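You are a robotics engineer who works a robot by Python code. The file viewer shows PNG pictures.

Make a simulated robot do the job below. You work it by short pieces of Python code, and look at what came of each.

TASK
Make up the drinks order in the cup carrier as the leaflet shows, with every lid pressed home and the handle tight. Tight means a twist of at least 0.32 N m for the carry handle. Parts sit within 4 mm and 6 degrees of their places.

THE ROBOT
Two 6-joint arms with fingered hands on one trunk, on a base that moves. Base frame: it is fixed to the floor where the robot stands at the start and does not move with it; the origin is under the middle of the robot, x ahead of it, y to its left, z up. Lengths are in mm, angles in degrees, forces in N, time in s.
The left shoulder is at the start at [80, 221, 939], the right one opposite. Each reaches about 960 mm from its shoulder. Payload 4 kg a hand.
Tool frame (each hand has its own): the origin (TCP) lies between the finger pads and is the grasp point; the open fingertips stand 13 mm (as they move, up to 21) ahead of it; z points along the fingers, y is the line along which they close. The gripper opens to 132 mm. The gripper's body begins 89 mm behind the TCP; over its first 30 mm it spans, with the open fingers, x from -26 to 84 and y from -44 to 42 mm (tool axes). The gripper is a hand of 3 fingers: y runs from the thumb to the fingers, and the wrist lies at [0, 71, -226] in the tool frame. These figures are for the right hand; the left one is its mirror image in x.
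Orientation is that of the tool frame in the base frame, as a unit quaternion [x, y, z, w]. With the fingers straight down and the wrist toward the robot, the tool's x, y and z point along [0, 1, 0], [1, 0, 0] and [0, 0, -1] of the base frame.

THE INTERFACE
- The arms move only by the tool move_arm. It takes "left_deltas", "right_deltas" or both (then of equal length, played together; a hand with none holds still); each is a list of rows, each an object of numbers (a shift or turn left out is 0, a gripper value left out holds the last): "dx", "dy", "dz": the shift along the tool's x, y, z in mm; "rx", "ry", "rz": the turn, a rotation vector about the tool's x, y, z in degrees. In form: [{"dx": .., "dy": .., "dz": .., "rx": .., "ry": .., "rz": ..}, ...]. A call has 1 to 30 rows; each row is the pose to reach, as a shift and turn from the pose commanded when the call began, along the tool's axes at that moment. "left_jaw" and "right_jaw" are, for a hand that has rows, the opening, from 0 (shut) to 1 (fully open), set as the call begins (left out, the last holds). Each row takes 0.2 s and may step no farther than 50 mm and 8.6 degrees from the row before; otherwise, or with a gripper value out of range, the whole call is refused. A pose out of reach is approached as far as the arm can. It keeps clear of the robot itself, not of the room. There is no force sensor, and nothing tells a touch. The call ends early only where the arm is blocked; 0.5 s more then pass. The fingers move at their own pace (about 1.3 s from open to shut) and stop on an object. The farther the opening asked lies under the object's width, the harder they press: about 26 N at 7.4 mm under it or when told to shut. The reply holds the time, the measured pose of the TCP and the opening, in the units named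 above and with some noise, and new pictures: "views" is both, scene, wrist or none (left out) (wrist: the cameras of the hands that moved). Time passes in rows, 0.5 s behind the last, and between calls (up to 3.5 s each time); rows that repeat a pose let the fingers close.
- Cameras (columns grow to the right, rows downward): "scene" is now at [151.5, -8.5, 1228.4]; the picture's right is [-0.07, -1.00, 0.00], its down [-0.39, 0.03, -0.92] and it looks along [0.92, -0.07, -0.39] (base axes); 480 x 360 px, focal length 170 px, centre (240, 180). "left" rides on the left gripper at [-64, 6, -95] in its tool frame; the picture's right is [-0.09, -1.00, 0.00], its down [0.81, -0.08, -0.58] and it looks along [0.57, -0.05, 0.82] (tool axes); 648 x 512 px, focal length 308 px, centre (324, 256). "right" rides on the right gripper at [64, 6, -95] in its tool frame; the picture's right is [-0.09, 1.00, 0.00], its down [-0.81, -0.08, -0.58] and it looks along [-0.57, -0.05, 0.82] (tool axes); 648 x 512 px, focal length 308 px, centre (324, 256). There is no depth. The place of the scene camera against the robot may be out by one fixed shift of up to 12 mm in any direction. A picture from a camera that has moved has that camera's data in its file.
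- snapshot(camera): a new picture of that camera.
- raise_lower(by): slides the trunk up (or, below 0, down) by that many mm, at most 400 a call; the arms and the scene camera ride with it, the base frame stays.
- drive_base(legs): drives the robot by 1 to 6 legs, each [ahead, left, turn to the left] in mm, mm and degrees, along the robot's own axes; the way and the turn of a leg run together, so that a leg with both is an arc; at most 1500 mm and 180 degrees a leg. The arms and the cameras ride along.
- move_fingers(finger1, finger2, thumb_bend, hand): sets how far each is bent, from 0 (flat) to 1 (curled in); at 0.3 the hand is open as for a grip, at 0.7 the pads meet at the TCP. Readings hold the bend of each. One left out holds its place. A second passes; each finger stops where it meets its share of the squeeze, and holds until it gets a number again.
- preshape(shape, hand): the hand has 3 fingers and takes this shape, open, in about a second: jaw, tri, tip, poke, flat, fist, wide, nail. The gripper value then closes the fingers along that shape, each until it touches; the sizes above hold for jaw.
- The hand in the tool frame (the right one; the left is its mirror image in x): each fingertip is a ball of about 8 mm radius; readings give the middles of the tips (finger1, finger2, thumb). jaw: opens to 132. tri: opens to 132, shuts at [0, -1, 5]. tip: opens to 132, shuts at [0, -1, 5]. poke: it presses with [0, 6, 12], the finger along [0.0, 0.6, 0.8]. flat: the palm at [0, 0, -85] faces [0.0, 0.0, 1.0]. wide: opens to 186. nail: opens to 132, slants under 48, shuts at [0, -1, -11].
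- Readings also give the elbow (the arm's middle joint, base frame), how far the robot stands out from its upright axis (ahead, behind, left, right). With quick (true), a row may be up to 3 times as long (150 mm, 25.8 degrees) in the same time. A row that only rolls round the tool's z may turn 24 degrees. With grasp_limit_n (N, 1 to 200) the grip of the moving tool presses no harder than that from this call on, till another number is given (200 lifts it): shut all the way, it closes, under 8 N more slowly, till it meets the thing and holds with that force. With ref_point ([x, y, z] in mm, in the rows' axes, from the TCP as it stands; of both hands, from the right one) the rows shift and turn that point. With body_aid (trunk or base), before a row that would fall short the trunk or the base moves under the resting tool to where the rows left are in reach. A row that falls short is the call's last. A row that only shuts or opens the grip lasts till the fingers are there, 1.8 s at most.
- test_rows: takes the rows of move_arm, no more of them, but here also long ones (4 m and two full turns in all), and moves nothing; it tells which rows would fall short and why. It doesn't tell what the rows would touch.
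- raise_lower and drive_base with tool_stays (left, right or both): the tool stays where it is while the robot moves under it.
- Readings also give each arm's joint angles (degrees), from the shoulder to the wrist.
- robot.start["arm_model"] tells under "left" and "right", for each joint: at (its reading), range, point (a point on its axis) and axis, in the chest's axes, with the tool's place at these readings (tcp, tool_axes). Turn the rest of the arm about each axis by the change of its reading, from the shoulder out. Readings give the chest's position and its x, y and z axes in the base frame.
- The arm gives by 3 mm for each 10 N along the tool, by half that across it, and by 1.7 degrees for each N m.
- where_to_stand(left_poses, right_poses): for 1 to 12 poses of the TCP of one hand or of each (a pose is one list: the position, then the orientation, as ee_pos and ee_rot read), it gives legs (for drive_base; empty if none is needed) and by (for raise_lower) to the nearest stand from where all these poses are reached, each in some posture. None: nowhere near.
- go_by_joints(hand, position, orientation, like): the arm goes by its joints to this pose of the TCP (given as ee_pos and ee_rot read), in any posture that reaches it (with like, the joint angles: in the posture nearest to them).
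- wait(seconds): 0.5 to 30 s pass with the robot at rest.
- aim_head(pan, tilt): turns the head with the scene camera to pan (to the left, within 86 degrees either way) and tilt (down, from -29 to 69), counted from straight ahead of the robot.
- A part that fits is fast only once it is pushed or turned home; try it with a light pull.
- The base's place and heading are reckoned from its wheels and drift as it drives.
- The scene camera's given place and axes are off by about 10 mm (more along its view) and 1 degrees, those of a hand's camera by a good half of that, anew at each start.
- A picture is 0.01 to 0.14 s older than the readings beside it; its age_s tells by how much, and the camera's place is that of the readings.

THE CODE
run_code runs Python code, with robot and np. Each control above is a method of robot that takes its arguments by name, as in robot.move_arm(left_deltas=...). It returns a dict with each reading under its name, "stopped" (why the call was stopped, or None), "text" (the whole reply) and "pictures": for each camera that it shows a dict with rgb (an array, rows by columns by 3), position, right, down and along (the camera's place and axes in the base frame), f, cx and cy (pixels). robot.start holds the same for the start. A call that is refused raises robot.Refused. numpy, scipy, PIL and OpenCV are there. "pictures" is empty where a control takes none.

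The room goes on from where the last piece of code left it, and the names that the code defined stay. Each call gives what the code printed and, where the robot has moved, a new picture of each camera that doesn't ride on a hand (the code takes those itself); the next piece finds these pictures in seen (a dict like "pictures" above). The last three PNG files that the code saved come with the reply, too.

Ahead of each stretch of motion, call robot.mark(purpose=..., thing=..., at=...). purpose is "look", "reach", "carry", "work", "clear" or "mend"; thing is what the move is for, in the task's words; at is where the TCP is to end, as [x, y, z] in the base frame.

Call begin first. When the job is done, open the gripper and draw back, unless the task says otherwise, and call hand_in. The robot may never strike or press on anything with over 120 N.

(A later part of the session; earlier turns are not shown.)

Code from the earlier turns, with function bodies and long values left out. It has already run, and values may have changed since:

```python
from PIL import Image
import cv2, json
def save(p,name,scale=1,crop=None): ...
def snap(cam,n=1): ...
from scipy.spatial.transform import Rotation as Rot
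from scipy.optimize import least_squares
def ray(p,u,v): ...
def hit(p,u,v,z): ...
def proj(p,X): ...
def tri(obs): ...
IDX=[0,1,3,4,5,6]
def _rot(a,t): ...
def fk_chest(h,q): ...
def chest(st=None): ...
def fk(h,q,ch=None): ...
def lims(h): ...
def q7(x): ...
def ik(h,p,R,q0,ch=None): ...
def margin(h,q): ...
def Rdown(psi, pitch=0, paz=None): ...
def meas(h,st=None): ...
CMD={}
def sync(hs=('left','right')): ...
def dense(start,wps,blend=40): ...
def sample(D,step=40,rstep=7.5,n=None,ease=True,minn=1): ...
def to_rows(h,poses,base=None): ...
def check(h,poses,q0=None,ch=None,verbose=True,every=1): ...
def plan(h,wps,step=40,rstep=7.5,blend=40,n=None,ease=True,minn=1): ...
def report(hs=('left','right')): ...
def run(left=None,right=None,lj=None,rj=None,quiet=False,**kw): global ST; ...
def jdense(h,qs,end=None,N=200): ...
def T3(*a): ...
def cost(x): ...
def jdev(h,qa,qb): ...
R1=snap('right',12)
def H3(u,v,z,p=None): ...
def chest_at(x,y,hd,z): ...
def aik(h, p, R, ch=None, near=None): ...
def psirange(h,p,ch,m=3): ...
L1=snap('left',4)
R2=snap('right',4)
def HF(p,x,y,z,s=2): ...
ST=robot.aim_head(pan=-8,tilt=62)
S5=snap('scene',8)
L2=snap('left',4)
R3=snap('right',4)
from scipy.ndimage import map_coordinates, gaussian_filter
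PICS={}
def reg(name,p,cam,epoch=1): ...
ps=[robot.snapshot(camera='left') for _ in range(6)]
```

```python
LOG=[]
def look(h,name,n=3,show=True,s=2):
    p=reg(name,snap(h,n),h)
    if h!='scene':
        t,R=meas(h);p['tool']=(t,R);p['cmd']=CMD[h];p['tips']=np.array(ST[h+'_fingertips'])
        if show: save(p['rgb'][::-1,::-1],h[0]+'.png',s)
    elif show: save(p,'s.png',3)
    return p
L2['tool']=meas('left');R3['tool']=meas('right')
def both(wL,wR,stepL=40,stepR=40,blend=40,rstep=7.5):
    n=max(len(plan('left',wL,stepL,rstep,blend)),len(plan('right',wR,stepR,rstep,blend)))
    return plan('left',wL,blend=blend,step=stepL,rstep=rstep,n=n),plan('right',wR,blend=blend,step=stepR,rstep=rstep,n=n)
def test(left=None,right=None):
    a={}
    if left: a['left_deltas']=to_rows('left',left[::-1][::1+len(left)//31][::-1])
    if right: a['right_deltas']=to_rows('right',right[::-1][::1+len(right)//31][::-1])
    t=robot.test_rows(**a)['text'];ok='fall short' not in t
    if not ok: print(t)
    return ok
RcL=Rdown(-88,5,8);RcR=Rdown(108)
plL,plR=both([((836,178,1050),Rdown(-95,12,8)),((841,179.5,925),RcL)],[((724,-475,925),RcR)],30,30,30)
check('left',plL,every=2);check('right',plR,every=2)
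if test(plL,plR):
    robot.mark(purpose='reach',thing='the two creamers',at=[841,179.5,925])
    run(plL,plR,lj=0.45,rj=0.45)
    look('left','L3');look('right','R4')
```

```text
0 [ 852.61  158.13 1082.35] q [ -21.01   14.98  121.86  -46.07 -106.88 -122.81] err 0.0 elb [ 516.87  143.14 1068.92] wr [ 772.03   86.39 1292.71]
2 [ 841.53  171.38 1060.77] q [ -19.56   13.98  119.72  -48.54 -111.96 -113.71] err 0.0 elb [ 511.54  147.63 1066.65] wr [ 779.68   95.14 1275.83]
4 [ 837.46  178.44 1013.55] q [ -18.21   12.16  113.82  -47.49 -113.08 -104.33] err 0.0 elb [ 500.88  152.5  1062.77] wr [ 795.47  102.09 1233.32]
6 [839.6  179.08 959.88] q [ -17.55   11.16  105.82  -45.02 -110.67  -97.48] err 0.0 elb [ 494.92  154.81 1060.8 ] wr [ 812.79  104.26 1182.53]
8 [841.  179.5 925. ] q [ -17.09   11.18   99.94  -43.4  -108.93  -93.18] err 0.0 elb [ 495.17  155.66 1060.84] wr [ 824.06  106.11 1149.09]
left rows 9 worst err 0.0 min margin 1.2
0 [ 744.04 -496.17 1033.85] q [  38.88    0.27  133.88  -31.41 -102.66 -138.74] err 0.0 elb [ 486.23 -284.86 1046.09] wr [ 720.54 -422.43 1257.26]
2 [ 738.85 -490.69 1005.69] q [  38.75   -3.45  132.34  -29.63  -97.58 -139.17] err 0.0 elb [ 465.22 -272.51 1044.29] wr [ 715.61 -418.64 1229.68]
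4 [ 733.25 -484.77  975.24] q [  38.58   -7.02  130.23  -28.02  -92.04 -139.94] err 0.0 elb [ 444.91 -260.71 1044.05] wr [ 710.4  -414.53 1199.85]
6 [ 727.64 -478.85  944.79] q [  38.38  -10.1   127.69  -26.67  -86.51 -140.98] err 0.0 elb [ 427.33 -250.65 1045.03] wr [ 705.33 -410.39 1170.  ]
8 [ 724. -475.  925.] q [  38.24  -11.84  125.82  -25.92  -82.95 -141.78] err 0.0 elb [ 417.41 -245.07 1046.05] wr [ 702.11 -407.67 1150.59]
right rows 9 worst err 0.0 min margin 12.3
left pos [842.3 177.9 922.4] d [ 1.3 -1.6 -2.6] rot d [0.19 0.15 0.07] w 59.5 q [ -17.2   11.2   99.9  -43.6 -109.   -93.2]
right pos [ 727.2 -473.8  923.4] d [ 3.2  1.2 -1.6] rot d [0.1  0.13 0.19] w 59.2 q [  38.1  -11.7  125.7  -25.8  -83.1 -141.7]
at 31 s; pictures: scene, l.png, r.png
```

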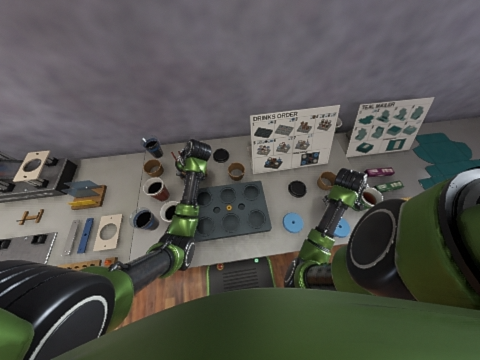

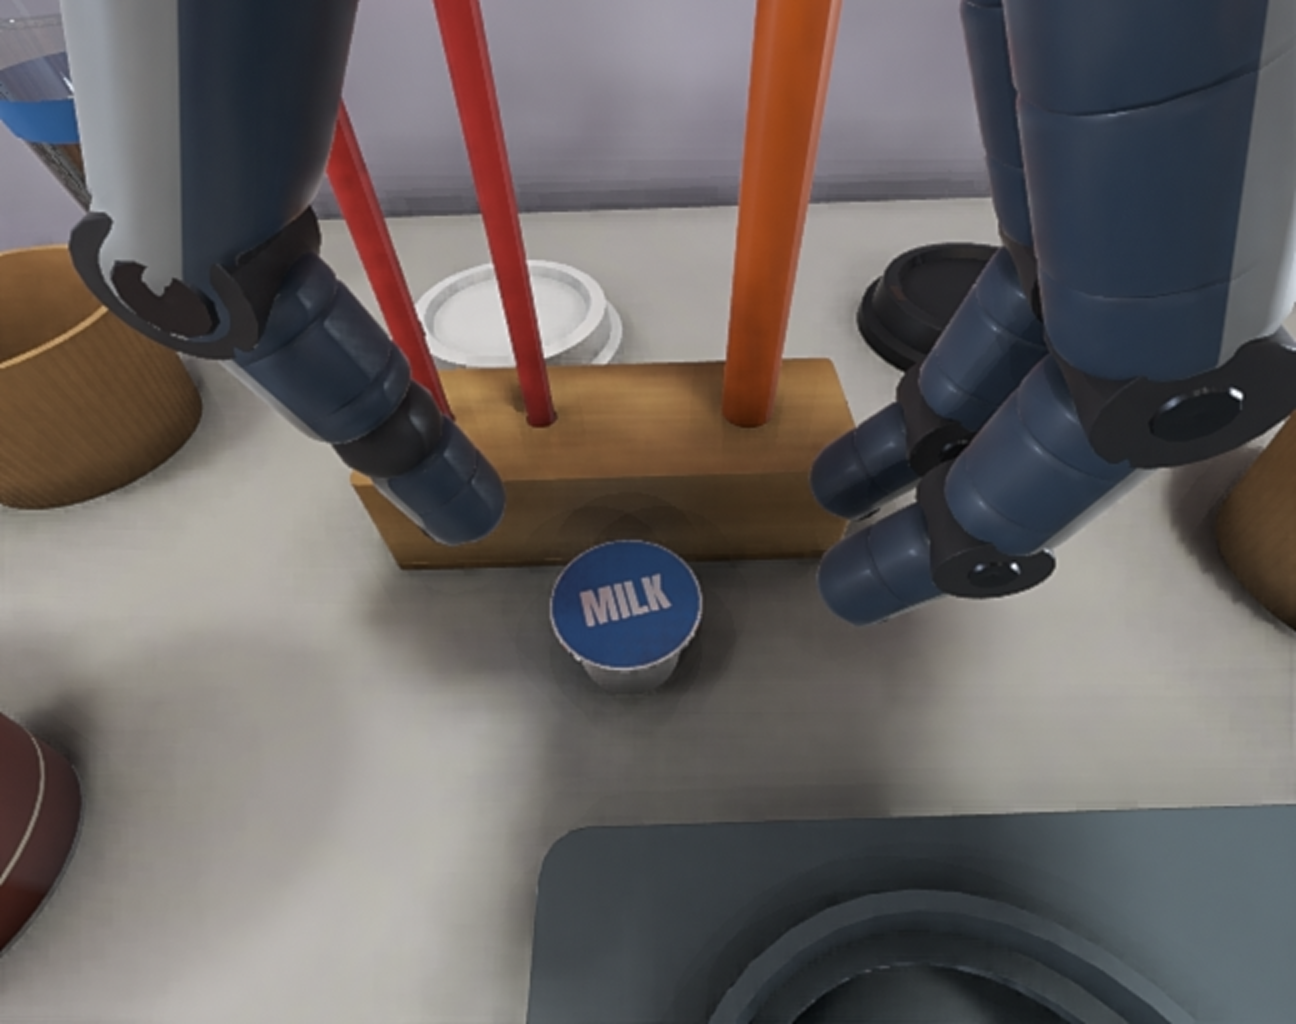

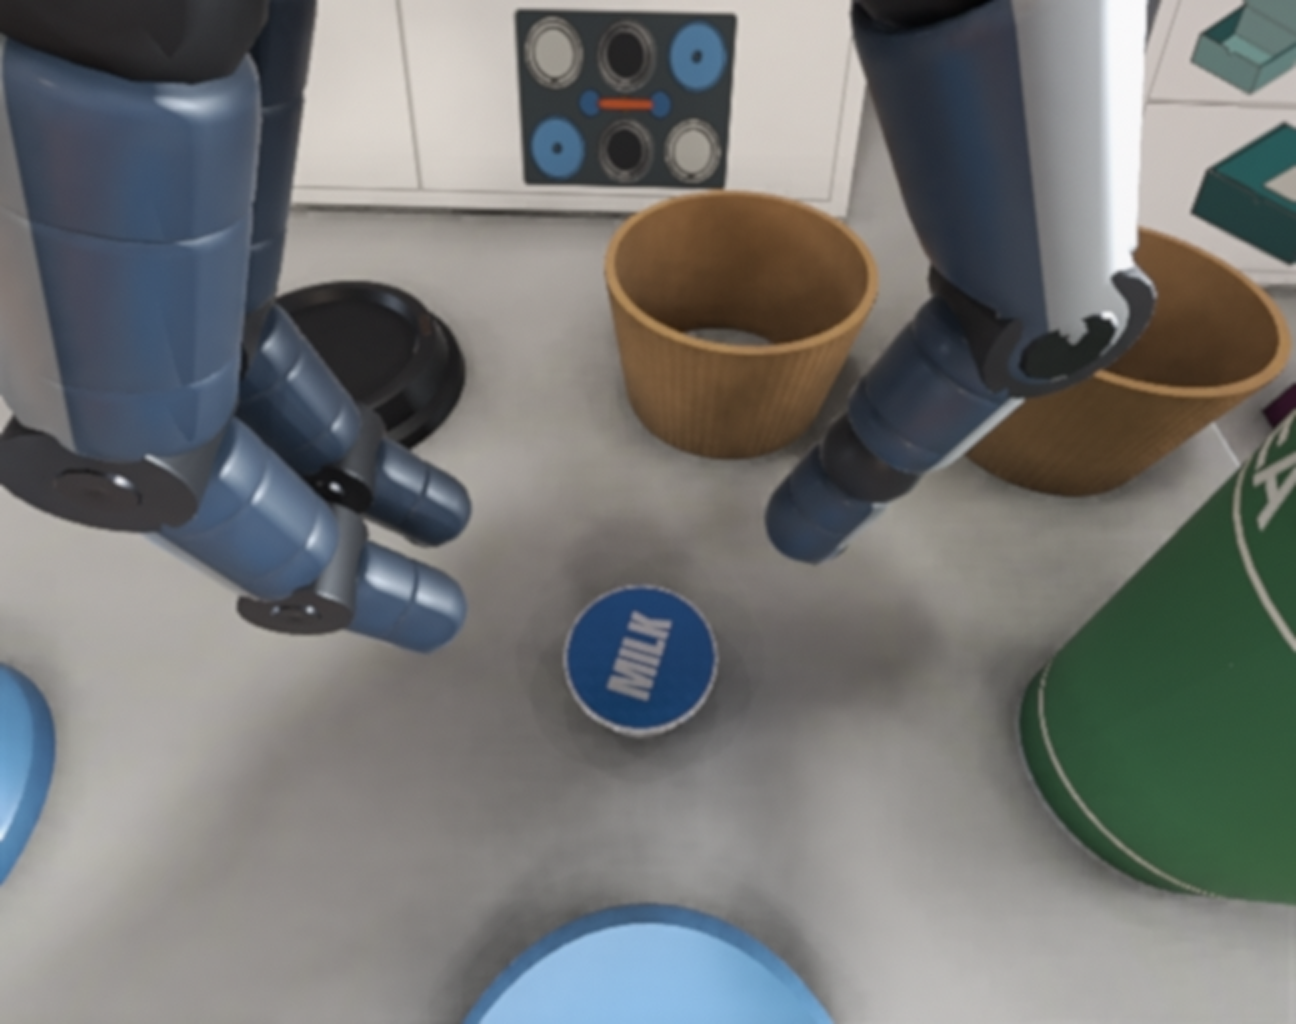

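```python
CAL={'left':np.zeros(6),'right':np.zeros(6),'scene':np.zeros(6)}   # dt (cam axes, mm), dr (deg)
EP0=np.zeros(3)
def camB(p):
    B=np.stack([p['right'],p['down'],p['along']],1).astype(float);u,s,vt=np.linalg.svd(B);return np.array(p['position'],float),u@vt
def cam(p,cal=None,ep=None,jit=None):
    if '_B' not in p: p['_B']=camB(p)
    o,B=p['_B'];c=(cal or CAL)[p['cam']]
    if jit is not None: c=c+jit
    o=o+B@c[:3];B=B@Rot.from_rotvec(np.radians(c[3:])).as_matrix()
    if p['epoch']==0:
        e=EP0 if ep is None else ep;Z=_rot(np.array([0,0,1.]),np.radians(e[2]));k=np.array([700,0,0.])
        o=Z@(o-k)+k+[e[0],e[1],0];B=Z@B
    return o,B
def P(p,X,oB=None):
    o,B=oB or cam(p);Y=(np.atleast_2d(X)-o)@B
    return np.stack([p['cx']+p['f']*Y[:,0]/Y[:,2],p['cy']+p['f']*Y[:,1]/Y[:,2]],1)
def rays(p,uv,oB=None):
    o,B=oB or cam(p);uv=np.atleast_2d(uv)
    return o,np.c_[(uv[:,0]-p['cx'])/p['f'],(uv[:,1]-p['cy'])/p['f'],np.ones(len(uv))]@B.T
def HIT(p,uv,z,oB=None):
    o,d=rays(p,uv,oB);return o+d*((z-o[2])/d[:,2])[:,None]
def F(x,y,s=2): return np.array([648-x/s,512-y/s])
def HF(p,x,y,z,s=2): return HIT(p,F(x,y,s),z)[0]
def circ(c,n=120,a0=0,a1=360):
    t=np.radians(np.linspace(a0,a1,n,endpoint=False));return np.c_[c[0]+c[3]*np.cos(t),c[1]+c[3]*np.sin(t),np.full(n,c[2])]
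def view(p,name,circles=(),pts=(),px=(),s=2,crop=None,gamma=1):
    flip=p['cam']!='scene';im=p['rgb'][::-1,::-1] if flip else p['rgb'];Hh,Ww=im.shape[:2]
    if gamma!=1: im=(255*(im/255.)**gamma).astype(np.uint8)
    x0,y0,x1,y1=crop or (0,0,Ww,Hh)
    im=cv2.resize(np.ascontiguousarray(im[y0:y1,x0:x1]),None,fx=s,fy=s,interpolation=cv2.INTER_CUBIC)
    def T(uv):
        uv=np.atleast_2d(uv);uv=np.array([Ww,Hh])-uv if flip else uv
        return (uv-[x0,y0])*s-0.5
    def dot(uv,col,r):
        for q in T(uv):
            if np.abs(q).max()<1e4: cv2.circle(im,(int(round(q[0]*8)),int(round(q[1]*8))),int(r*8),col,-1,cv2.LINE_AA,3)
    for c in circles: dot(P(p,circ(c,72) if np.ndim(c)==1 else c),(0,255,0),1.0)
    for X in pts: dot(P(p,X),(255,0,255),2.5)
    for uv in px: dot(uv,(255,255,0),1.0)
    if name: Image.fromarray(im).save(name)
    return im
def tipsW(p):
    t,R=p['tool'];return t+p['tips']@R.T
def ball(p,X,r=8,n=40):
    o,B=cam(p);d=X-o;d/=np.linalg.norm(d);a=np.cross(d,[0,0,1.]);a/=np.linalg.norm(a);b=np.cross(d,a);t=np.linspace(0,2*np.pi,n)
    return X+r*(np.outer(np.cos(t),a)+np.outer(np.sin(t),b))
L2['tips']=np.array(robot.start['left_fingertips']);R3['tips']=np.array(robot.start['right_fingertips'])
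L3=PICS['L3'];R4=PICS['R4']
for p in [L2,L3,R3,R4]:
    o,B=camB(p);t,R=p['tool'];print(p['name'],R.T@(o-t),(R.T@B).T.ravel()*100,p['tips'].tolist())
ims=[view(p,None,[ball(p,X) for X in tipsW(p)],s=3,crop=(70,200,590,350),gamma=.7) for p in [L2,L3]];save(np.vstack(ims),'a.png')
ims=[view(p,None,[ball(p,X) for X in tipsW(p)],s=3,crop=(50,200,570,350),gamma=.7) for p in [R3,R4]];save(np.vstack(ims),'b.png')
```

```text
L2 [-63.46   7.27 -94.02] [ -9.27 -99.57  -0.07  81.49  -7.55 -57.47  57.22  -5.38  81.84] [[-12.5, 74.9, 5.1], [12.1, 74.2, 5.4], [0.6, -75.0, 4.6]]
L3 [-63.96   5.97 -94.7 ] [ -9.13 -99.58   0.01  81.56  -7.48 -57.38  57.14  -5.23  81.9 ] [[-11.7, 37.5, 4.6], [12.1, 37.5, 5.4], [0.2, -39.1, 4.1]]
R3 [ 61.93   6.11 -95.15] [ -9.39  99.56  -0.08 -81.42  -7.72 -57.55 -57.3   -5.34  81.78] [[12.4, 73.8, 5.1], [-12.4, 74.4, 4.6], [-0.4, -74.5, 3.8]]
R4 [ 63.49   5.45 -94.88] [ -9.41  99.56  -0.03 -81.41  -7.71 -57.56 -57.31  -5.4   81.77] [[12.4, 37.0, 4.9], [-11.9, 36.1, 4.5], [-0.6, -38.9, 3.2]]
at 31 s; pictures: a.png, b.png
```

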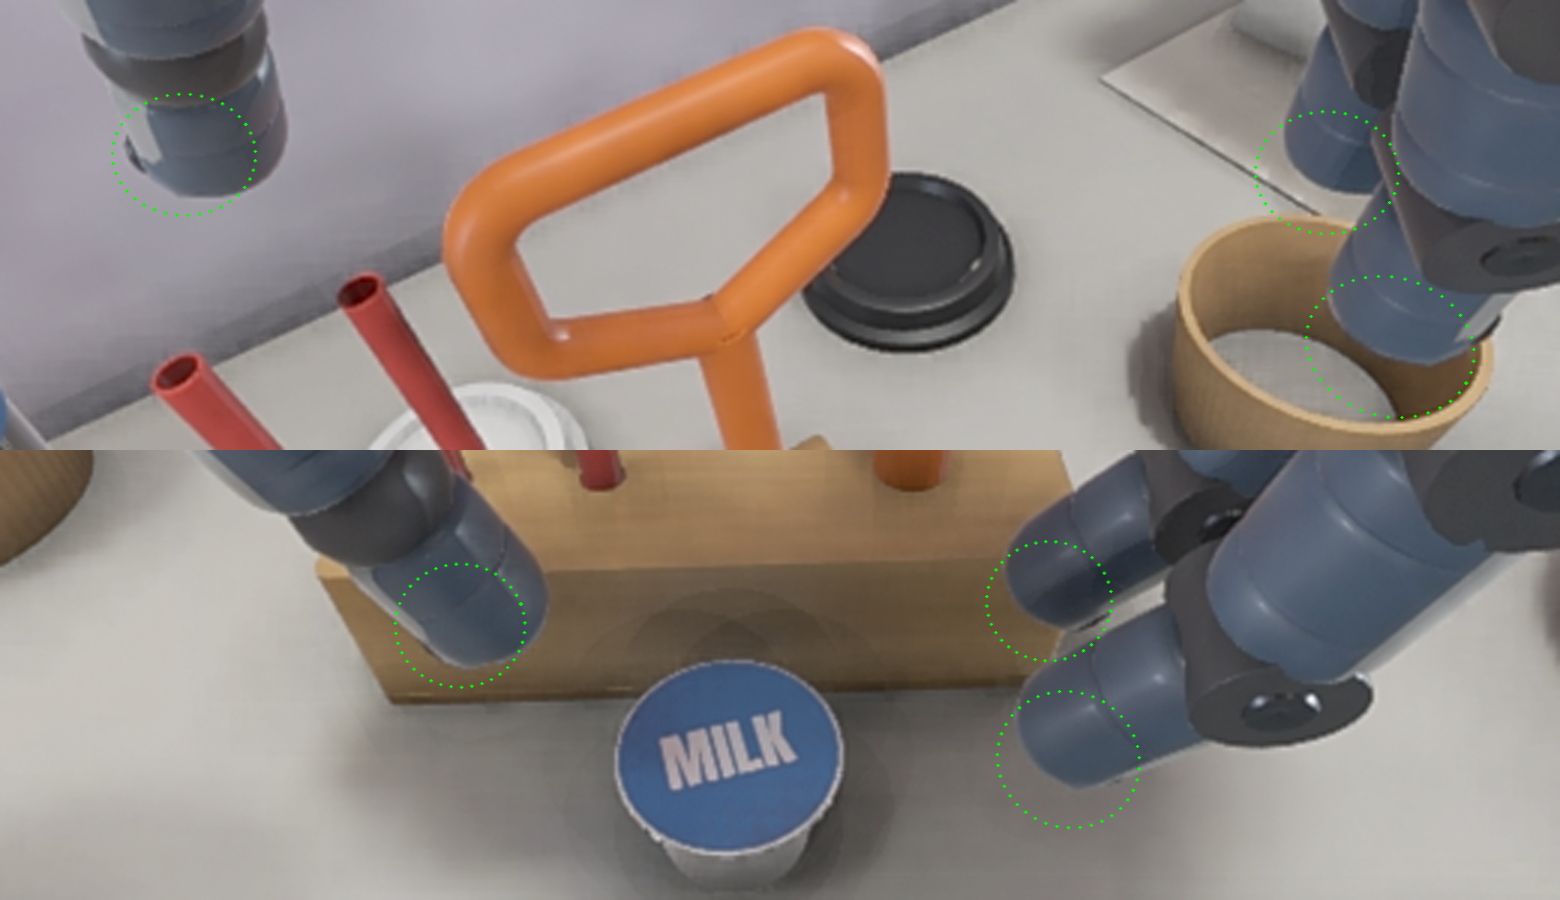

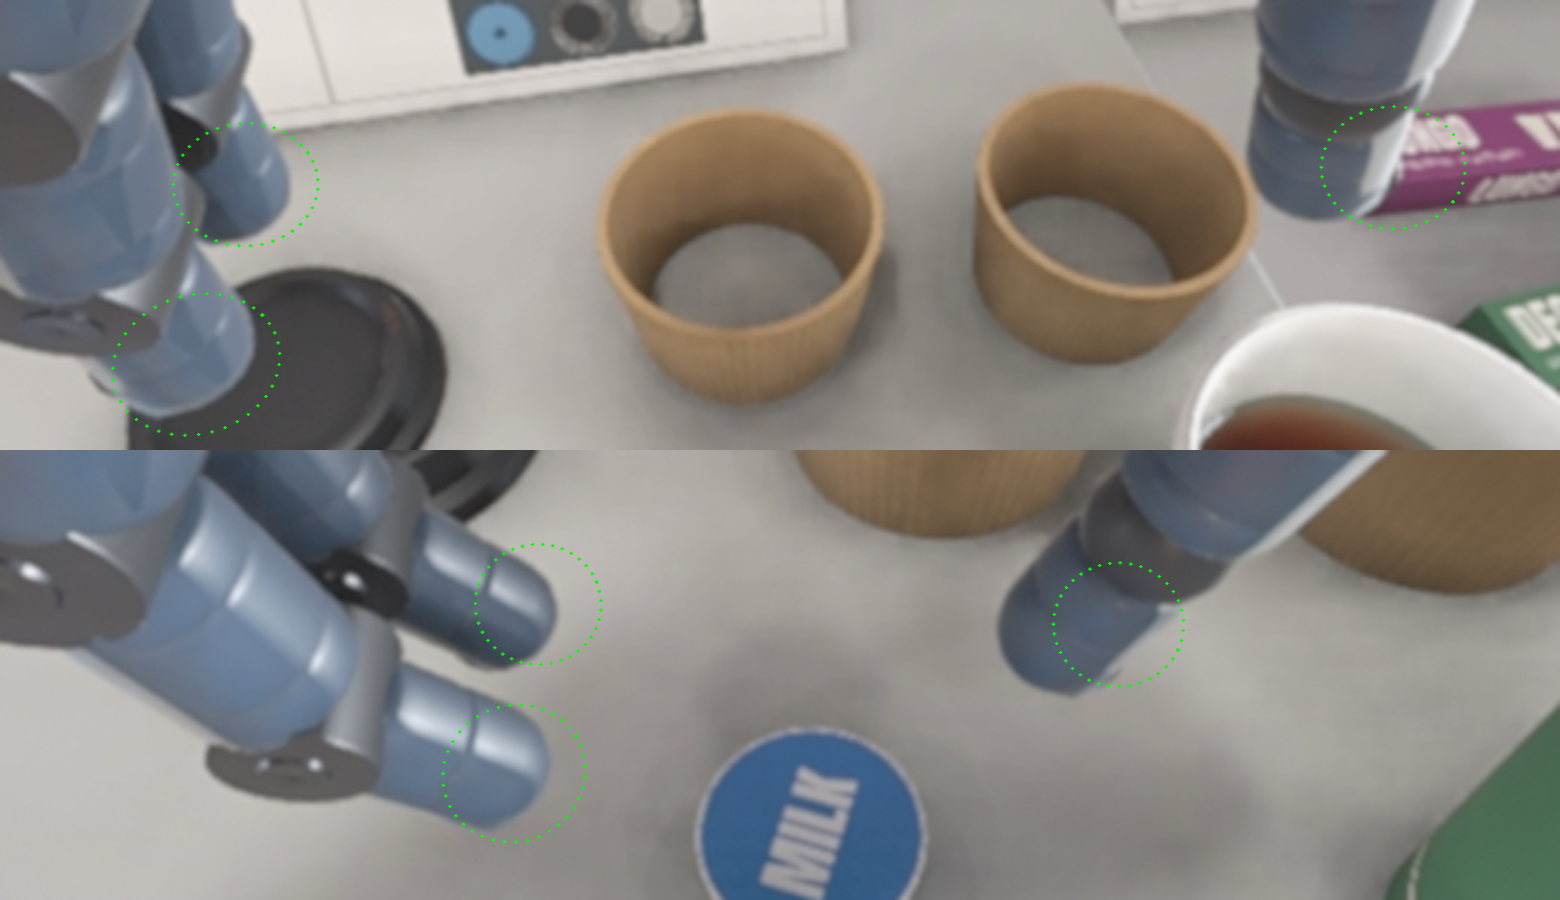

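```python
CIR={}   # name -> [x,y,z,r]
PTS={}   # name -> xyz
COBS={}  # (pic,name) -> uv array
POBS={}  # (pic,name) -> uv
TOBS=[]  # (pic, k, uv)
def addtips(p,sh,s=3):
    uv=P(p,tipsW(p),camB(p))
    for k in range(3): TOBS.append((p['name'],k,uv[k]-np.array(sh[k])/s))
# order: readings order
addtips(L2,[(25,-55),(30,-43),(31,-18)]);addtips(L3,[(20,-41),(18,-31),(23,-21)])
addtips(R3,[(-26,-21),(-29,-3),(-73,-10)]);addtips(R4,[(-37,-15),(-46,3),(-55,9)])
def sampc(im,uv):
    return np.stack([map_coordinates(im[...,k],[uv[...,1]-.5,uv[...,0]-.5],order=1,mode='nearest') for k in range(im.shape[2])],-1)
def cres(p,c,uv,oB=None):
    oB=oB or cam(p);X=HIT(p,uv,c[2],oB);t=np.arctan2(X[:,1]-c[1],X[:,0]-c[0])
    def at(t): return P(p,np.c_[c[0]+c[3]*np.cos(t),c[1]+c[3]*np.sin(t),np.full(len(t),c[2])],oB)
    a=at(t);b=at(t+1e-3)-a;b/=np.linalg.norm(b,axis=1)[:,None];d=uv-a
    return d[:,0]*b[:,1]-d[:,1]*b[:,0]
def chan(im,kind):
    im=im.astype(float);R_,G,B=im[...,0],im[...,1],im[...,2];S=R_+G+B+20
    return {'lum':np.log(S)*60,'blue':(B-R_)/S*300,'brown':(R_-B)/S*300,'red':(R_-G)/S*300,'green':(G-R_)/S*300,'lin':S/3}[kind]
def trace(p,c,kind='lum',pol=1,w=6,n=72,arcs=None,thr=2.0,free=(0,1,3),iters=3,tol=1.0,sig=0.8):
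    # pol=+1: channel higher inside the circle
    im=gaussian_filter(chan(p['rgb'],kind),sig)[...,None];c=np.array(c,float);Hh,Ww=im.shape[:2];free=list(free)
    t=np.linspace(0,360,n,endpoint=False)
    if arcs: t=t[np.any([((t-a)%360)<=((b-a)%360) for a,b in arcs],0)]
    t=np.radians(t);oB=cam(p)
    for it in range(iters):
        def at(t,r): return P(p,np.c_[c[0]+r*np.cos(t),c[1]+r*np.sin(t),np.full(len(t),c[2])],oB)
        a=at(t,c[3]);b=at(t+1e-3,c[3])-a;nn=np.c_[b[:,1],-b[:,0]];nn/=np.linalg.norm(nn,axis=1)[:,None]
        nn*=np.sign(((at(t,c[3]+.1)-a)*nn).sum(1))[:,None]
        ww=w if it==0 else max(2,w/2**it);s=np.arange(-ww,ww+.01,.25)
        v=sampc(im,a[:,None]+nn[:,None]*s[None,:,None])[...,0];g=-np.gradient(v,s,axis=1);g=np.abs(g) if pol==0 else g*pol
        k=g.argmax(1);gm=g.max(1);ok=(gm>thr)&(k>0)&(k<len(s)-1)
        wt=np.clip(g-0.6*gm[:,None],0,None)*(np.abs(s[None]-s[k][:,None])<=1.5);so=(wt*s).sum(1)/(wt.sum(1)+1e-9)
        uv=a+nn*so[:,None];ok&=(uv[:,0]>2)&(uv[:,0]<Ww-2)&(uv[:,1]>2)&(uv[:,1]<Hh-2);uv=uv[ok]
        if len(uv)<6: return c,uv
        def f(x):
            cc=c.copy();cc[free]=x;return np.r_[cres(p,cc,uv,oB),0.02*(x-c[free])]
        c[free]=least_squares(f,c[free],loss='cauchy',f_scale=0.6).x
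    r=cres(p,c,uv,oB);return c,uv[np.abs(r)<tol]
def fitc(p,xy,z,s=2):
    X=HIT(p,np.array([F(x,y,s) for x,y in xy]),z);A=np.c_[2*X[:,:2],np.ones(len(X))];k=np.linalg.lstsq(A,(X[:,:2]**2).sum(1),rcond=None)[0]
    return np.array([k[0],k[1],z,np.sqrt(k[2]+k[0]**2+k[1]**2)])
def obs(pn,name,guess=None,xy=None,z=None,s=2,**kw):
    p=PICS[pn]
    if xy is not None: guess=fitc(p,xy,z if z is not None else CIR[name][2],s)
    if guess is None: guess=CIR[name]
    c,uv=trace(p,guess,**kw);print(pn,name,c,len(uv))
    if len(uv)>=6:
        COBS[(pn,name)]=uv;CIR.setdefault(name,c)
    return c
def showobs(pn,name='a.png',s=2,model=False,**kw):
    return view(PICS[pn],name,circles=[CIR[k[1]] for k in COBS if k[0]==pn] if model else (),px=[uv for k,uv in COBS.items() if k[0]==pn],s=s,**kw)
obs('L2','creamL',xy=[(654,886),(654,997),(608,941),(700,941)],z=878,kind='blue')
obs('L3','creamL',xy=[(627,542),(627,667),(554,605),(700,605)],kind='blue')
obs('R3','creamR',xy=[(580,808),(578,920),(531,864),(630,864)],z=878,kind='blue')
obs('R4','creamR',xy=[(641,588),(641,730),(568,659),(714,659)],kind='blue')
obs('R2','creamR',xy=[(524,268),(524,290),(502,279),(546,279)],kind='blue',w=3)
# sleeves: inner edge of the bright rim is taken as the far inner wall's top; use rim ridge via outer edge against the table
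obs('R3','slvR1',xy=[(594,474),(500,552),(689,548),(650,487),(535,493)],z=900,kind='brown',arcs=[(270,90)])
obs('R4','slvR1',xy=[(740,191),(607,268),(877,280),(660,205),(830,218)],kind='brown',arcs=[(280,80)])
obs('R3','blB',xy=[(325,578),(397,650),(265,765),(186,700),(350,730)],z=853,kind='lum',pol=-1,w=4)
obs('R2','blB',xy=[(355,289),(301,262),(412,258),(380,229),(325,283)],kind='lum',pol=-1,w=3,arcs=[(80,280)])
obs('L2','blA',xy=[(750,634),(816,580),(678,595),(790,622),(705,625)],z=853,kind='lum',pol=-1,w=3,arcs=[(90,290)])
showobs('R3','a.png');showobs('L2','b.png');showobs('R4','c.png')
```

```text
L2 creamL [847.67 180.51 878.    18.03] 72
L3 creamL [852.14 184.89 878.    18.3 ] 72
R3 creamR [ 724.99 -475.07  878.     17.3 ] 72
R4 creamR [ 720.57 -473.96  878.     17.27] 72
R2 creamR [ 727.94 -469.08  878.     16.7 ] 65
R3 slvR1 [ 852.64 -478.4   900.     44.46] 37
R4 slvR1 [ 849.42 -476.77  900.     44.93] 32
R3 blB [ 817.03 -334.29  853.     46.86] 43
R2 blB [ 821.3  -327.49  853.     45.94] 38
L2 blA [1020.77   54.6   853.     47.72] 36
at 31 s; pictures: a.png, b.png, c.png
```

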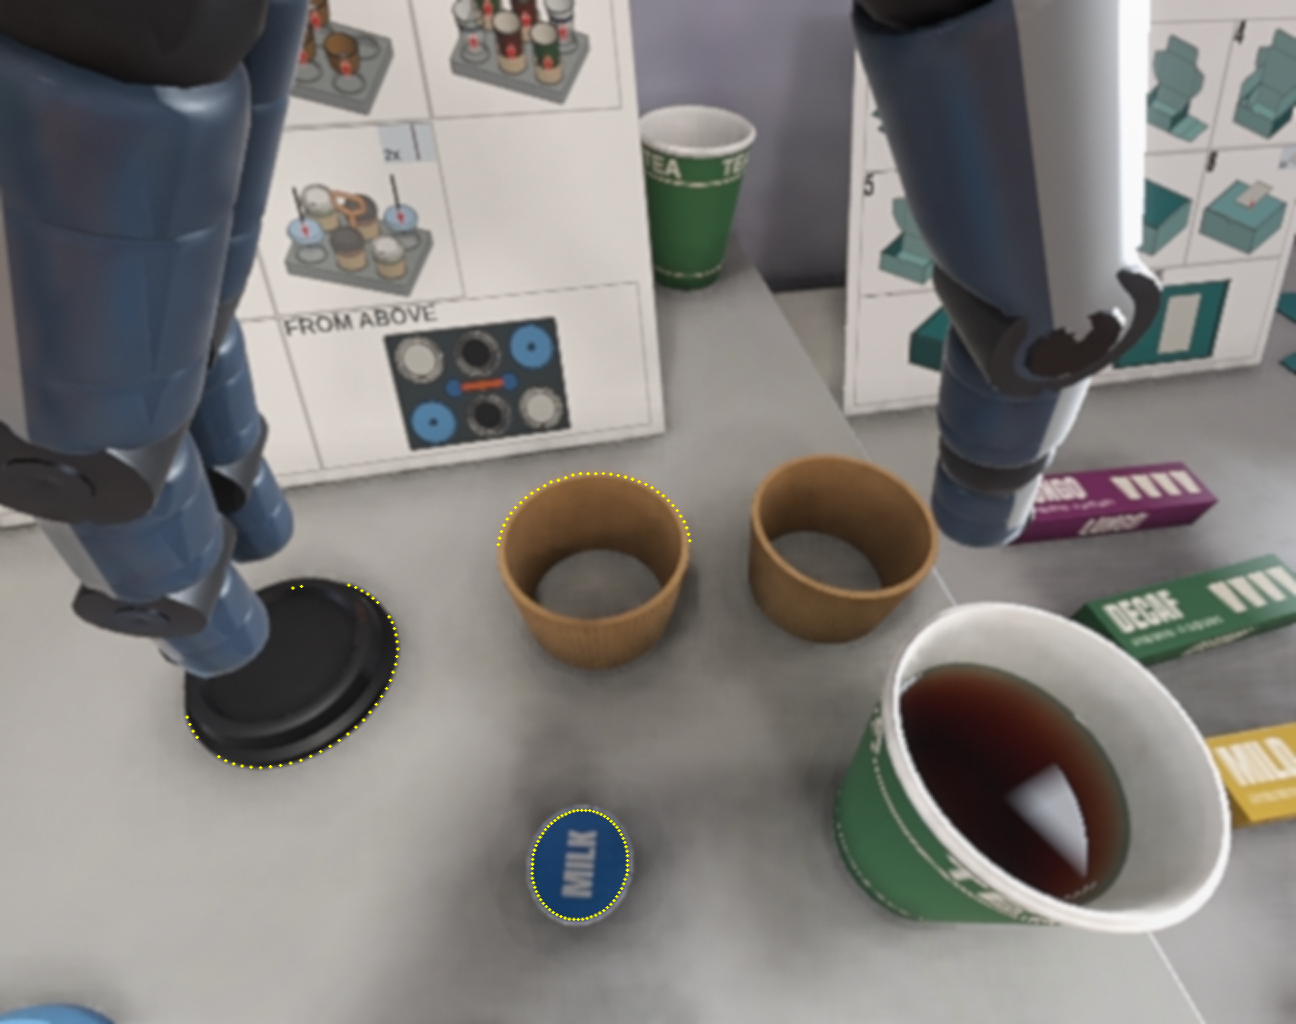

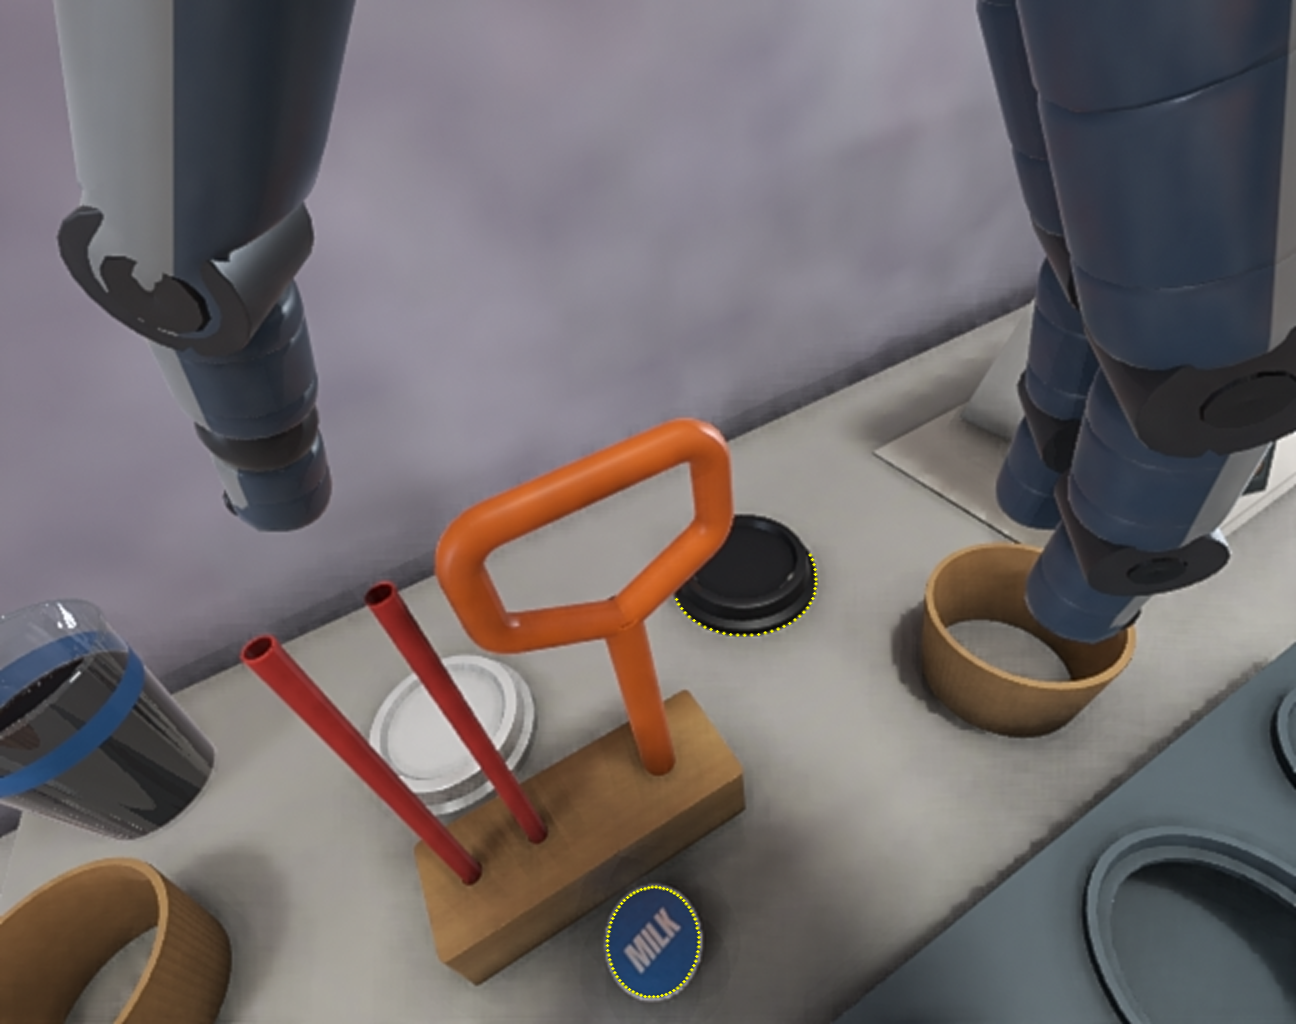

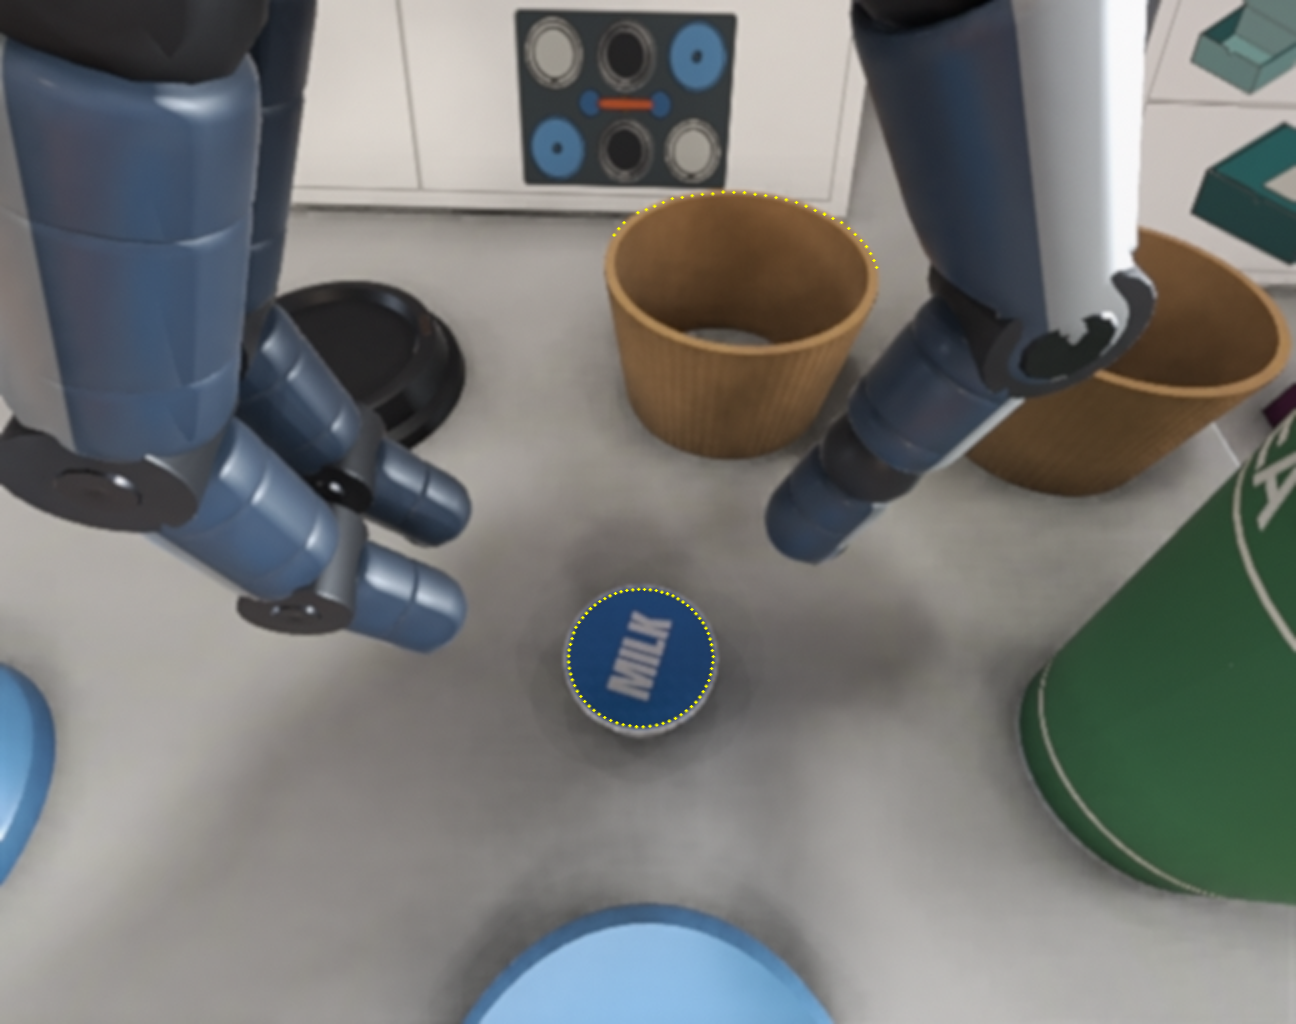

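```python
from scipy.sparse import lil_matrix
def pobs(name,d):
    for pn,xy in d.items(): POBS[(pn,name)]=F(*xy) if len(xy)==2 else np.array(xy[:2])/xy[2]
    X,e=tri([(PICS[k[0]],*uv) for k,uv in POBS.items() if k[1]==name]);PTS[name]=X
pobs('fTL',dict(R3=(385,337),R4=(515,10),R2=(380,97),L1=(883,214),R1=(635,495,2.4)))
pobs('fTR',dict(R3=(555,317),R4=(737,14),R2=(482,90),L1=(936,183),R1=(448,516,2.4)))
pobs('fBR',dict(R3=(570,428),R4=(725,188),L1=(951,238),R1=(434,382,2.4)))
pobs('fBL',dict(R3=(410,450),R4=(524,184),R2=(400,177),L1=(901,269),R1=(621,360,2.4)))
pobs('leafBR',dict(R3=(665,432),R4=(848,216),L1=(982,232),R1=(320,376,2.4)))
pobs('bFLb',dict(L2=(477,984),L3=(401,569),L1=(334,572)))
pobs('bFLt',dict(L2=(446,962),L3=(351,480)))
pobs('bBRt',dict(L2=(688,690),L3=(831,358),L1=(461,425)))
pobs('st2b',dict(L2=(536,835),L3=(541,417),L1=(362,485)))
pobs('hdb',dict(L2=(657,763),L3=(748,412),L1=(434,449)))
for k in [('R3','blB'),('R2','blB'),('L2','blA')]: del COBS[k]
obs('R3','blB',kind='lin',pol=-1,w=4,arcs=[(150,330)])
obs('R2','blB',kind='lin',pol=-1,w=3,arcs=[(90,270)],guess=[821,-327,853,46])
obs('L2','blA',kind='lin',pol=-1,w=3,arcs=[(110,280)])
obs('L1','blA',xy=[(473,398),(515,416),(562,383),(545,406),(490,414)],kind='lin',pol=-1,w=3,arcs=[(110,280)])
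obs('L1','blB',xy=[(926,331),(975,352),(1020,346),(945,346)],kind='lin',pol=-1,w=3,arcs=[(60,200)])
obs('L1','creamL',xy=[(403,527),(454,512),(428,503),(430,538)],kind='blue',w=3)
TIES=[]   # (list of (name,index)), sigma
PRI={}    # (name,index) -> (value,sigma)
VIS=np.zeros(4); JIT={}
def BA(verbose=True,fixcal=False,extra=None):
    global EP0,VIS
    used={k[0] for k in COBS}|{k[0] for k in POBS}
    cn=sorted({k[1] for k in COBS});pn=sorted({k[1] for k in POBS});ix={};x0=[]
    def add(k,v): ix[k]=np.arange(len(x0),len(x0)+len(v));x0.extend(v)
    for h in CAL: add(('cal',h),CAL[h])
    add('ep',EP0);add('vis',VIS)
    for n in cn: add(('c',n),CIR[n])
    for n in pn: add(('p',n),PTS[n])
    for n in used: add(('j',n),JIT.get(n,np.zeros(6)))
    x0=np.array(x0,float);blocks=[]
    def pidx(n): return np.r_[ix[('cal',PICS[n]['cam'])],ix[('j',n)],ix['ep'] if PICS[n]['epoch']==0 else []].astype(int)
    def oB(x,n): p=PICS[n];return cam(p,{p['cam']:x[ix[('cal',p['cam'])]]},x[ix['ep']],x[ix[('j',n)]])
    for (n,c),uv in COBS.items():
        u=uv[np.linspace(0,len(uv)-1,min(len(uv),24)).astype(int)];w=np.sqrt(min(len(uv),48)/len(u))/1.2
        blocks.append((('C',n,c),np.r_[pidx(n),ix[('c',c)]],lambda x,n=n,c=c,u=u,w=w:w*cres(PICS[n],x[ix[('c',c)]],u,oB(x,n)),w))
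    for (n,c),uv in POBS.items():
        blocks.append((('P',n,c),np.r_[pidx(n),ix[('p',c)]],lambda x,n=n,c=c,uv=uv:(P(PICS[n],x[ix[('p',c)]],oB(x,n))[0]-uv)/0.8,1/0.8))
    for n,k,uv in TOBS:
        def f(x,n=n,k=k,uv=uv):
            p=PICS[n];t,R=p['tool'];v=x[ix['vis']];o=np.r_[0,v[:2]] if k<2 else np.r_[0,v[2:]]
            return (P(p,t+R@(p['tips'][k]+o),cam(p,{p['cam']:x[ix[('cal',p['cam'])]]}))[0]-uv)/3.0
        blocks.append((('T',n,k),np.r_[ix[('cal',PICS[n]['cam'])],ix['vis']],f,1/3))
    for h in CAL:
        sg=np.r_[[4]*3,[.5]*3] if h!='scene' else np.r_[[10]*3,[1]*3];c0=CAL[h].copy()
        blocks.append((('pri',h,0),ix[('cal',h)],(lambda x,h=h,sg=sg:x[ix[('cal',h)]]/sg) if not fixcal else (lambda x,h=h,c0=c0:(x[ix[('cal',h)]]-c0)*100),1))
    blocks.append((('pri','ep',0),ix['ep'],lambda x:x[ix['ep']]/[10,10,1],1));blocks.append((('pri','vis',0),ix['vis'],lambda x:x[ix['vis']]/1.5,1))
    for n in used: blocks.append((('pri',n,'j'),ix[('j',n)],lambda x,n=n:x[ix[('j',n)]]/np.r_[[.3]*3,[.04]*3]/(1 if PICS[n]['epoch'] else 3),1))
    for n in cn: blocks.append((('pri',n,'c'),ix[('c',n)],lambda x,n=n,c0=np.array(CIR[n]):(x[ix[('c',n)]]-c0)/30,1))
    for grp,sg in TIES:
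        ii=np.array([ix[('c',n)][i] for n,i in grp if n in cn],int)
        if len(ii)>1: blocks.append((('tie',grp[0],0),ii,lambda x,ii=ii,sg=sg:(x[ii]-x[ii].mean())/sg,1))
    for (n,i),(v,sg) in PRI.items():
        if n in cn: ii=ix[('c',n)][i:i+1];blocks.append((('pri',n,i),ii,lambda x,ii=ii,v=v,sg=sg:(x[ii]-v)/sg,1))
    x=x0.copy()
    for it in range(8):
        Hs=np.zeros((len(x),len(x)));g=np.zeros(len(x))
        for key,ii,f,w in blocks:
            r=f(x);J=np.zeros((len(r),len(ii)))
            for a,i in enumerate(ii):
                x[i]+=1e-3;J[:,a]=(f(x)-r)/1e-3;x[i]-=1e-3
            ww=1/(1+(r/2.5)**2) if key[0] in 'CPT' and it>1 else np.ones(len(r))
            Hs[np.ix_(ii,ii)]+=J.T@(J*ww[:,None]);g[ii]+=J.T@(r*ww)
        dx=-np.linalg.solve(Hs+1e-6*np.eye(len(x)),g);x+=dx
        if it>2 and np.abs(dx).max()<0.02: break
    sd=np.sqrt(np.diag(np.linalg.inv(Hs+1e-6*np.eye(len(x)))))
    for h in CAL: CAL[h]=x[ix[('cal',h)]]
    EP0=x[ix['ep']];VIS=x[ix['vis']]
    for n in cn: CIR[n]=x[ix[('c',n)]]
    for n in pn: PTS[n]=x[ix[('p',n)]]
    for n in used: JIT[n]=x[ix[('j',n)]]
    for h in ['left','right']: print(h,CAL[h],'sd',sd[ix[('cal',h)]])
    if verbose:
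        print('ep',EP0,'vis',VIS)
        for n in cn:
            if verbose is True or n in verbose: print(n,CIR[n],sd[ix[('c',n)]])
        if verbose is True:
            for n in pn: print(n,PTS[n],sd[ix[('p',n)]])
    bad=[(key,round(float(np.sqrt(np.mean(f(x)**2))/w),2)) for key,ii,f,w in blocks if key[0] in 'CP']
    print('worst px',sorted(bad,key=lambda a:-a[1])[:6])
TIES+=[([('creamL',2),('creamR',2)],.1),([('creamL',3),('creamR',3)],.15),([('blA',2),('blB',2)],.1),([('blA',3),('blB',3)],.2)]
BA()
```

```text
R3 blB [ 816.15 -335.3   853.     46.25] 37
R2 blB [ 820.74 -327.68  853.     46.71] 36
L2 blA [1021.53   54.79  853.     48.65] 34
L1 blA [1011.23   52.94  853.     47.14] 35
L1 blB [ 815.36 -354.3   853.     46.8 ] 29
L1 creamL [845.24 176.6  878.    17.65] 72
left [ 1.27 -4.54 -1.6  -0.23  0.64  0.67] sd [1.08 0.75 1.42 0.15 0.2  0.15]
right [-4.45  0.85 -6.31  0.64 -0.87  0.47] sd [1.   0.79 1.4  0.16 0.21 0.15]
ep [-1.81  1.85  0.39] vis [ 0.37 -0.83 -0.68  0.88]
blA [1018.28   62.05  852.3    47.14] [1.57 0.99 1.68 0.34]
blB [ 813.96 -340.88  852.31   47.  ] [1.09 0.96 1.67 0.27]
creamL [846.1  187.23 879.45  17.9 ] [1.12 0.92 1.64 0.12]
creamR [ 719.23 -481.09  879.43   17.61] [0.89 0.86 1.64 0.1 ]
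slvR1 [ 844.5  -486.67  905.21   44.26] [1.39 0.97 1.8  0.41]
bBRt [933.64 134.24 891.27] [2.04 0.97 2.12]
bFLb [866.8  263.68 850.87] [1.48 1.42 2.22]
bFLt [864.75 261.48 894.35] [1.4  1.38 1.96]
fBL [ 946.79 -373.46  867.17] [1.86 1.19 2.03]
fBR [ 963.51 -469.48  867.04] [2.18 1.25 2.26]
fTL [ 979.16 -368.54  925.46] [2.   1.17 1.9 ]
fTR [ 996.33 -464.02  925.29] [2.29 1.23 2.02]
hdb [903.83 160.42 893.23] [1.8  0.93 2.11]
leafBR [ 969.77 -530.57  856.68] [2.45 1.4  2.48]
st2b [896.6  219.47 892.09] [1.68 1.14 2.02]
worst px [(('P', 'L1', 'fTL'), 2.24), (('P', 'L1', 'hdb'), 1.18), (('P', 'L1', 'st2b'), 0.97), (('P', 'L2', 'hdb'), 0.82), (('P', 'L1', 'fBR'), 0.81), (('P', 'R2', 'fTL'), 0.75)]
at 31 s; pictures: none, as the robot has not moved
```

```python
def mount(h):
    s=1 if h=='right' else -1
    B=np.array([[-0.0930,0.9957*s,0],[-0.8147*s,-0.0762,-0.5749],[-0.5724*s,-0.0534,0.8182]]).T
    u,_,vt=np.linalg.svd(B);return np.array([64.*s,6,-95]),u@vt
def tool_of(p):
    o,B=camB(p);m,Bm=mount(p['cam']);R=B@Bm.T;return o-R@m,R
def actual(h):
    p=robot.snapshot(camera=h)['pictures'][h];p['cam']=h;return tool_of(p)
def fsync(hs=('left','right')):
    for h in hs: CMD[h]=actual(h)
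def report(hs=('left','right')):
    for h in hs:
        p,R=actual(h);cp,cR=CMD[h]
        print(h,'pos',p,'d',p-cp,'rot d',np.degrees(Rot.from_matrix(R@cR.T).as_rotvec()).round(2),'rd-cam',meas(h)[0]-p,'w',ST[h+'_grip_width'],'q',np.array(ST[h+'_joint angles'])[IDX])
def look(h,name,n=3,show=True,s=2):
    p=reg(name,snap(h,n),h)
    if h!='scene':
        p['tool']=tool_of(p);p['tips']=np.array(ST[h+'_fingertips'])
        if show: save(p['rgb'][::-1,::-1],h[0]+'.png',s)
    elif show: save(p,'s.png',3)
    return p
for n_ in ['L2','L3','R3','R4']: PICS[n_]['tool']=tool_of(PICS[n_])
BA(verbose=['creamL','creamR'])
report();fsync()
def tcp_for(c,R,off): return np.array(c[:3],float)-R@np.array(off,float)
gL=tcp_for(CIR['creamL'],RcL,[0,1,-3.5]);gR=tcp_for(CIR['creamR'],RcR,[0,1,-3.5]);print(gL,gR)
plL,plR=both([((gL[0]-2,gL[1],gL[2]+24),RcL),(gL,RcL)],[(gR+[0,0,24],RcR),(gR,RcR)],15,15,10)
robot.mark(purpose='reach',thing='the two creamers',at=list(map(float,gL)))
if test(plL,plR):
    run(plL,plR)
    look('left','L4');look('right','R5')
```

```text
left [ 0.82 -4.8  -1.41 -0.25  0.68  0.6 ] sd [1.08 0.75 1.42 0.15 0.2  0.15]
right [-4.96  1.93 -5.92  0.65 -0.81  0.51] sd [1.   0.79 1.41 0.16 0.21 0.15]
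ep [-1.34  1.71  0.37] vis [ 0.4  -0.76 -1.04  0.83]
creamL [845.82 186.77 879.7   17.85] [1.12 0.92 1.64 0.12]
creamR [ 720.33 -481.21  879.69   17.61] [0.89 0.86 1.64 0.1 ]
worst px [(('P', 'L1', 'fTL'), 2.27), (('P', 'L1', 'hdb'), 1.22), (('P', 'L1', 'st2b'), 1.01), (('P', 'L1', 'fBR'), 0.86), (('P', 'L2', 'hdb'), 0.79), (('P', 'L3', 'hdb'), 0.74)]
left pos [842.25 177.81 922.01] d [ 1.25 -1.69 -2.99] rot d [ 0.18  0.23 -0.02] rd-cam [0.05 0.09 0.39] w 59.5 q [ -17.2   11.2   99.9  -43.6 -109.   -93.2]
right pos [ 727.95 -474.19  923.34] d [ 3.95  0.81 -1.66] rot d [0.12 0.08 0.13] rd-cam [-0.75  0.39  0.06] w 59.2 q [  38.1  -11.7  125.7  -25.8  -83.1 -141.7]
[846.09 187.81 876.22] [ 720.64 -482.16  876.19]
left pos [847.36 187.9  875.06] d [ 1.28  0.09 -1.16] rot d [ 0.07  0.17 -0.13] rd-cam [-1.16  0.8   2.64] w 59.5 q [ -15.9   10.2   93.4  -42.  -102.6  -88.9]
right pos [ 720.9  -483.11  877.69] d [ 0.27 -0.95  1.5 ] rot d [0.09 0.12 0.06] rd-cam [-2.9   1.01 -0.09] w 59.2 q [  40.3  -13.8  119.5  -25.4  -74.7 -139.9]
at 33 s; pictures: scene, l.png, r.png
```

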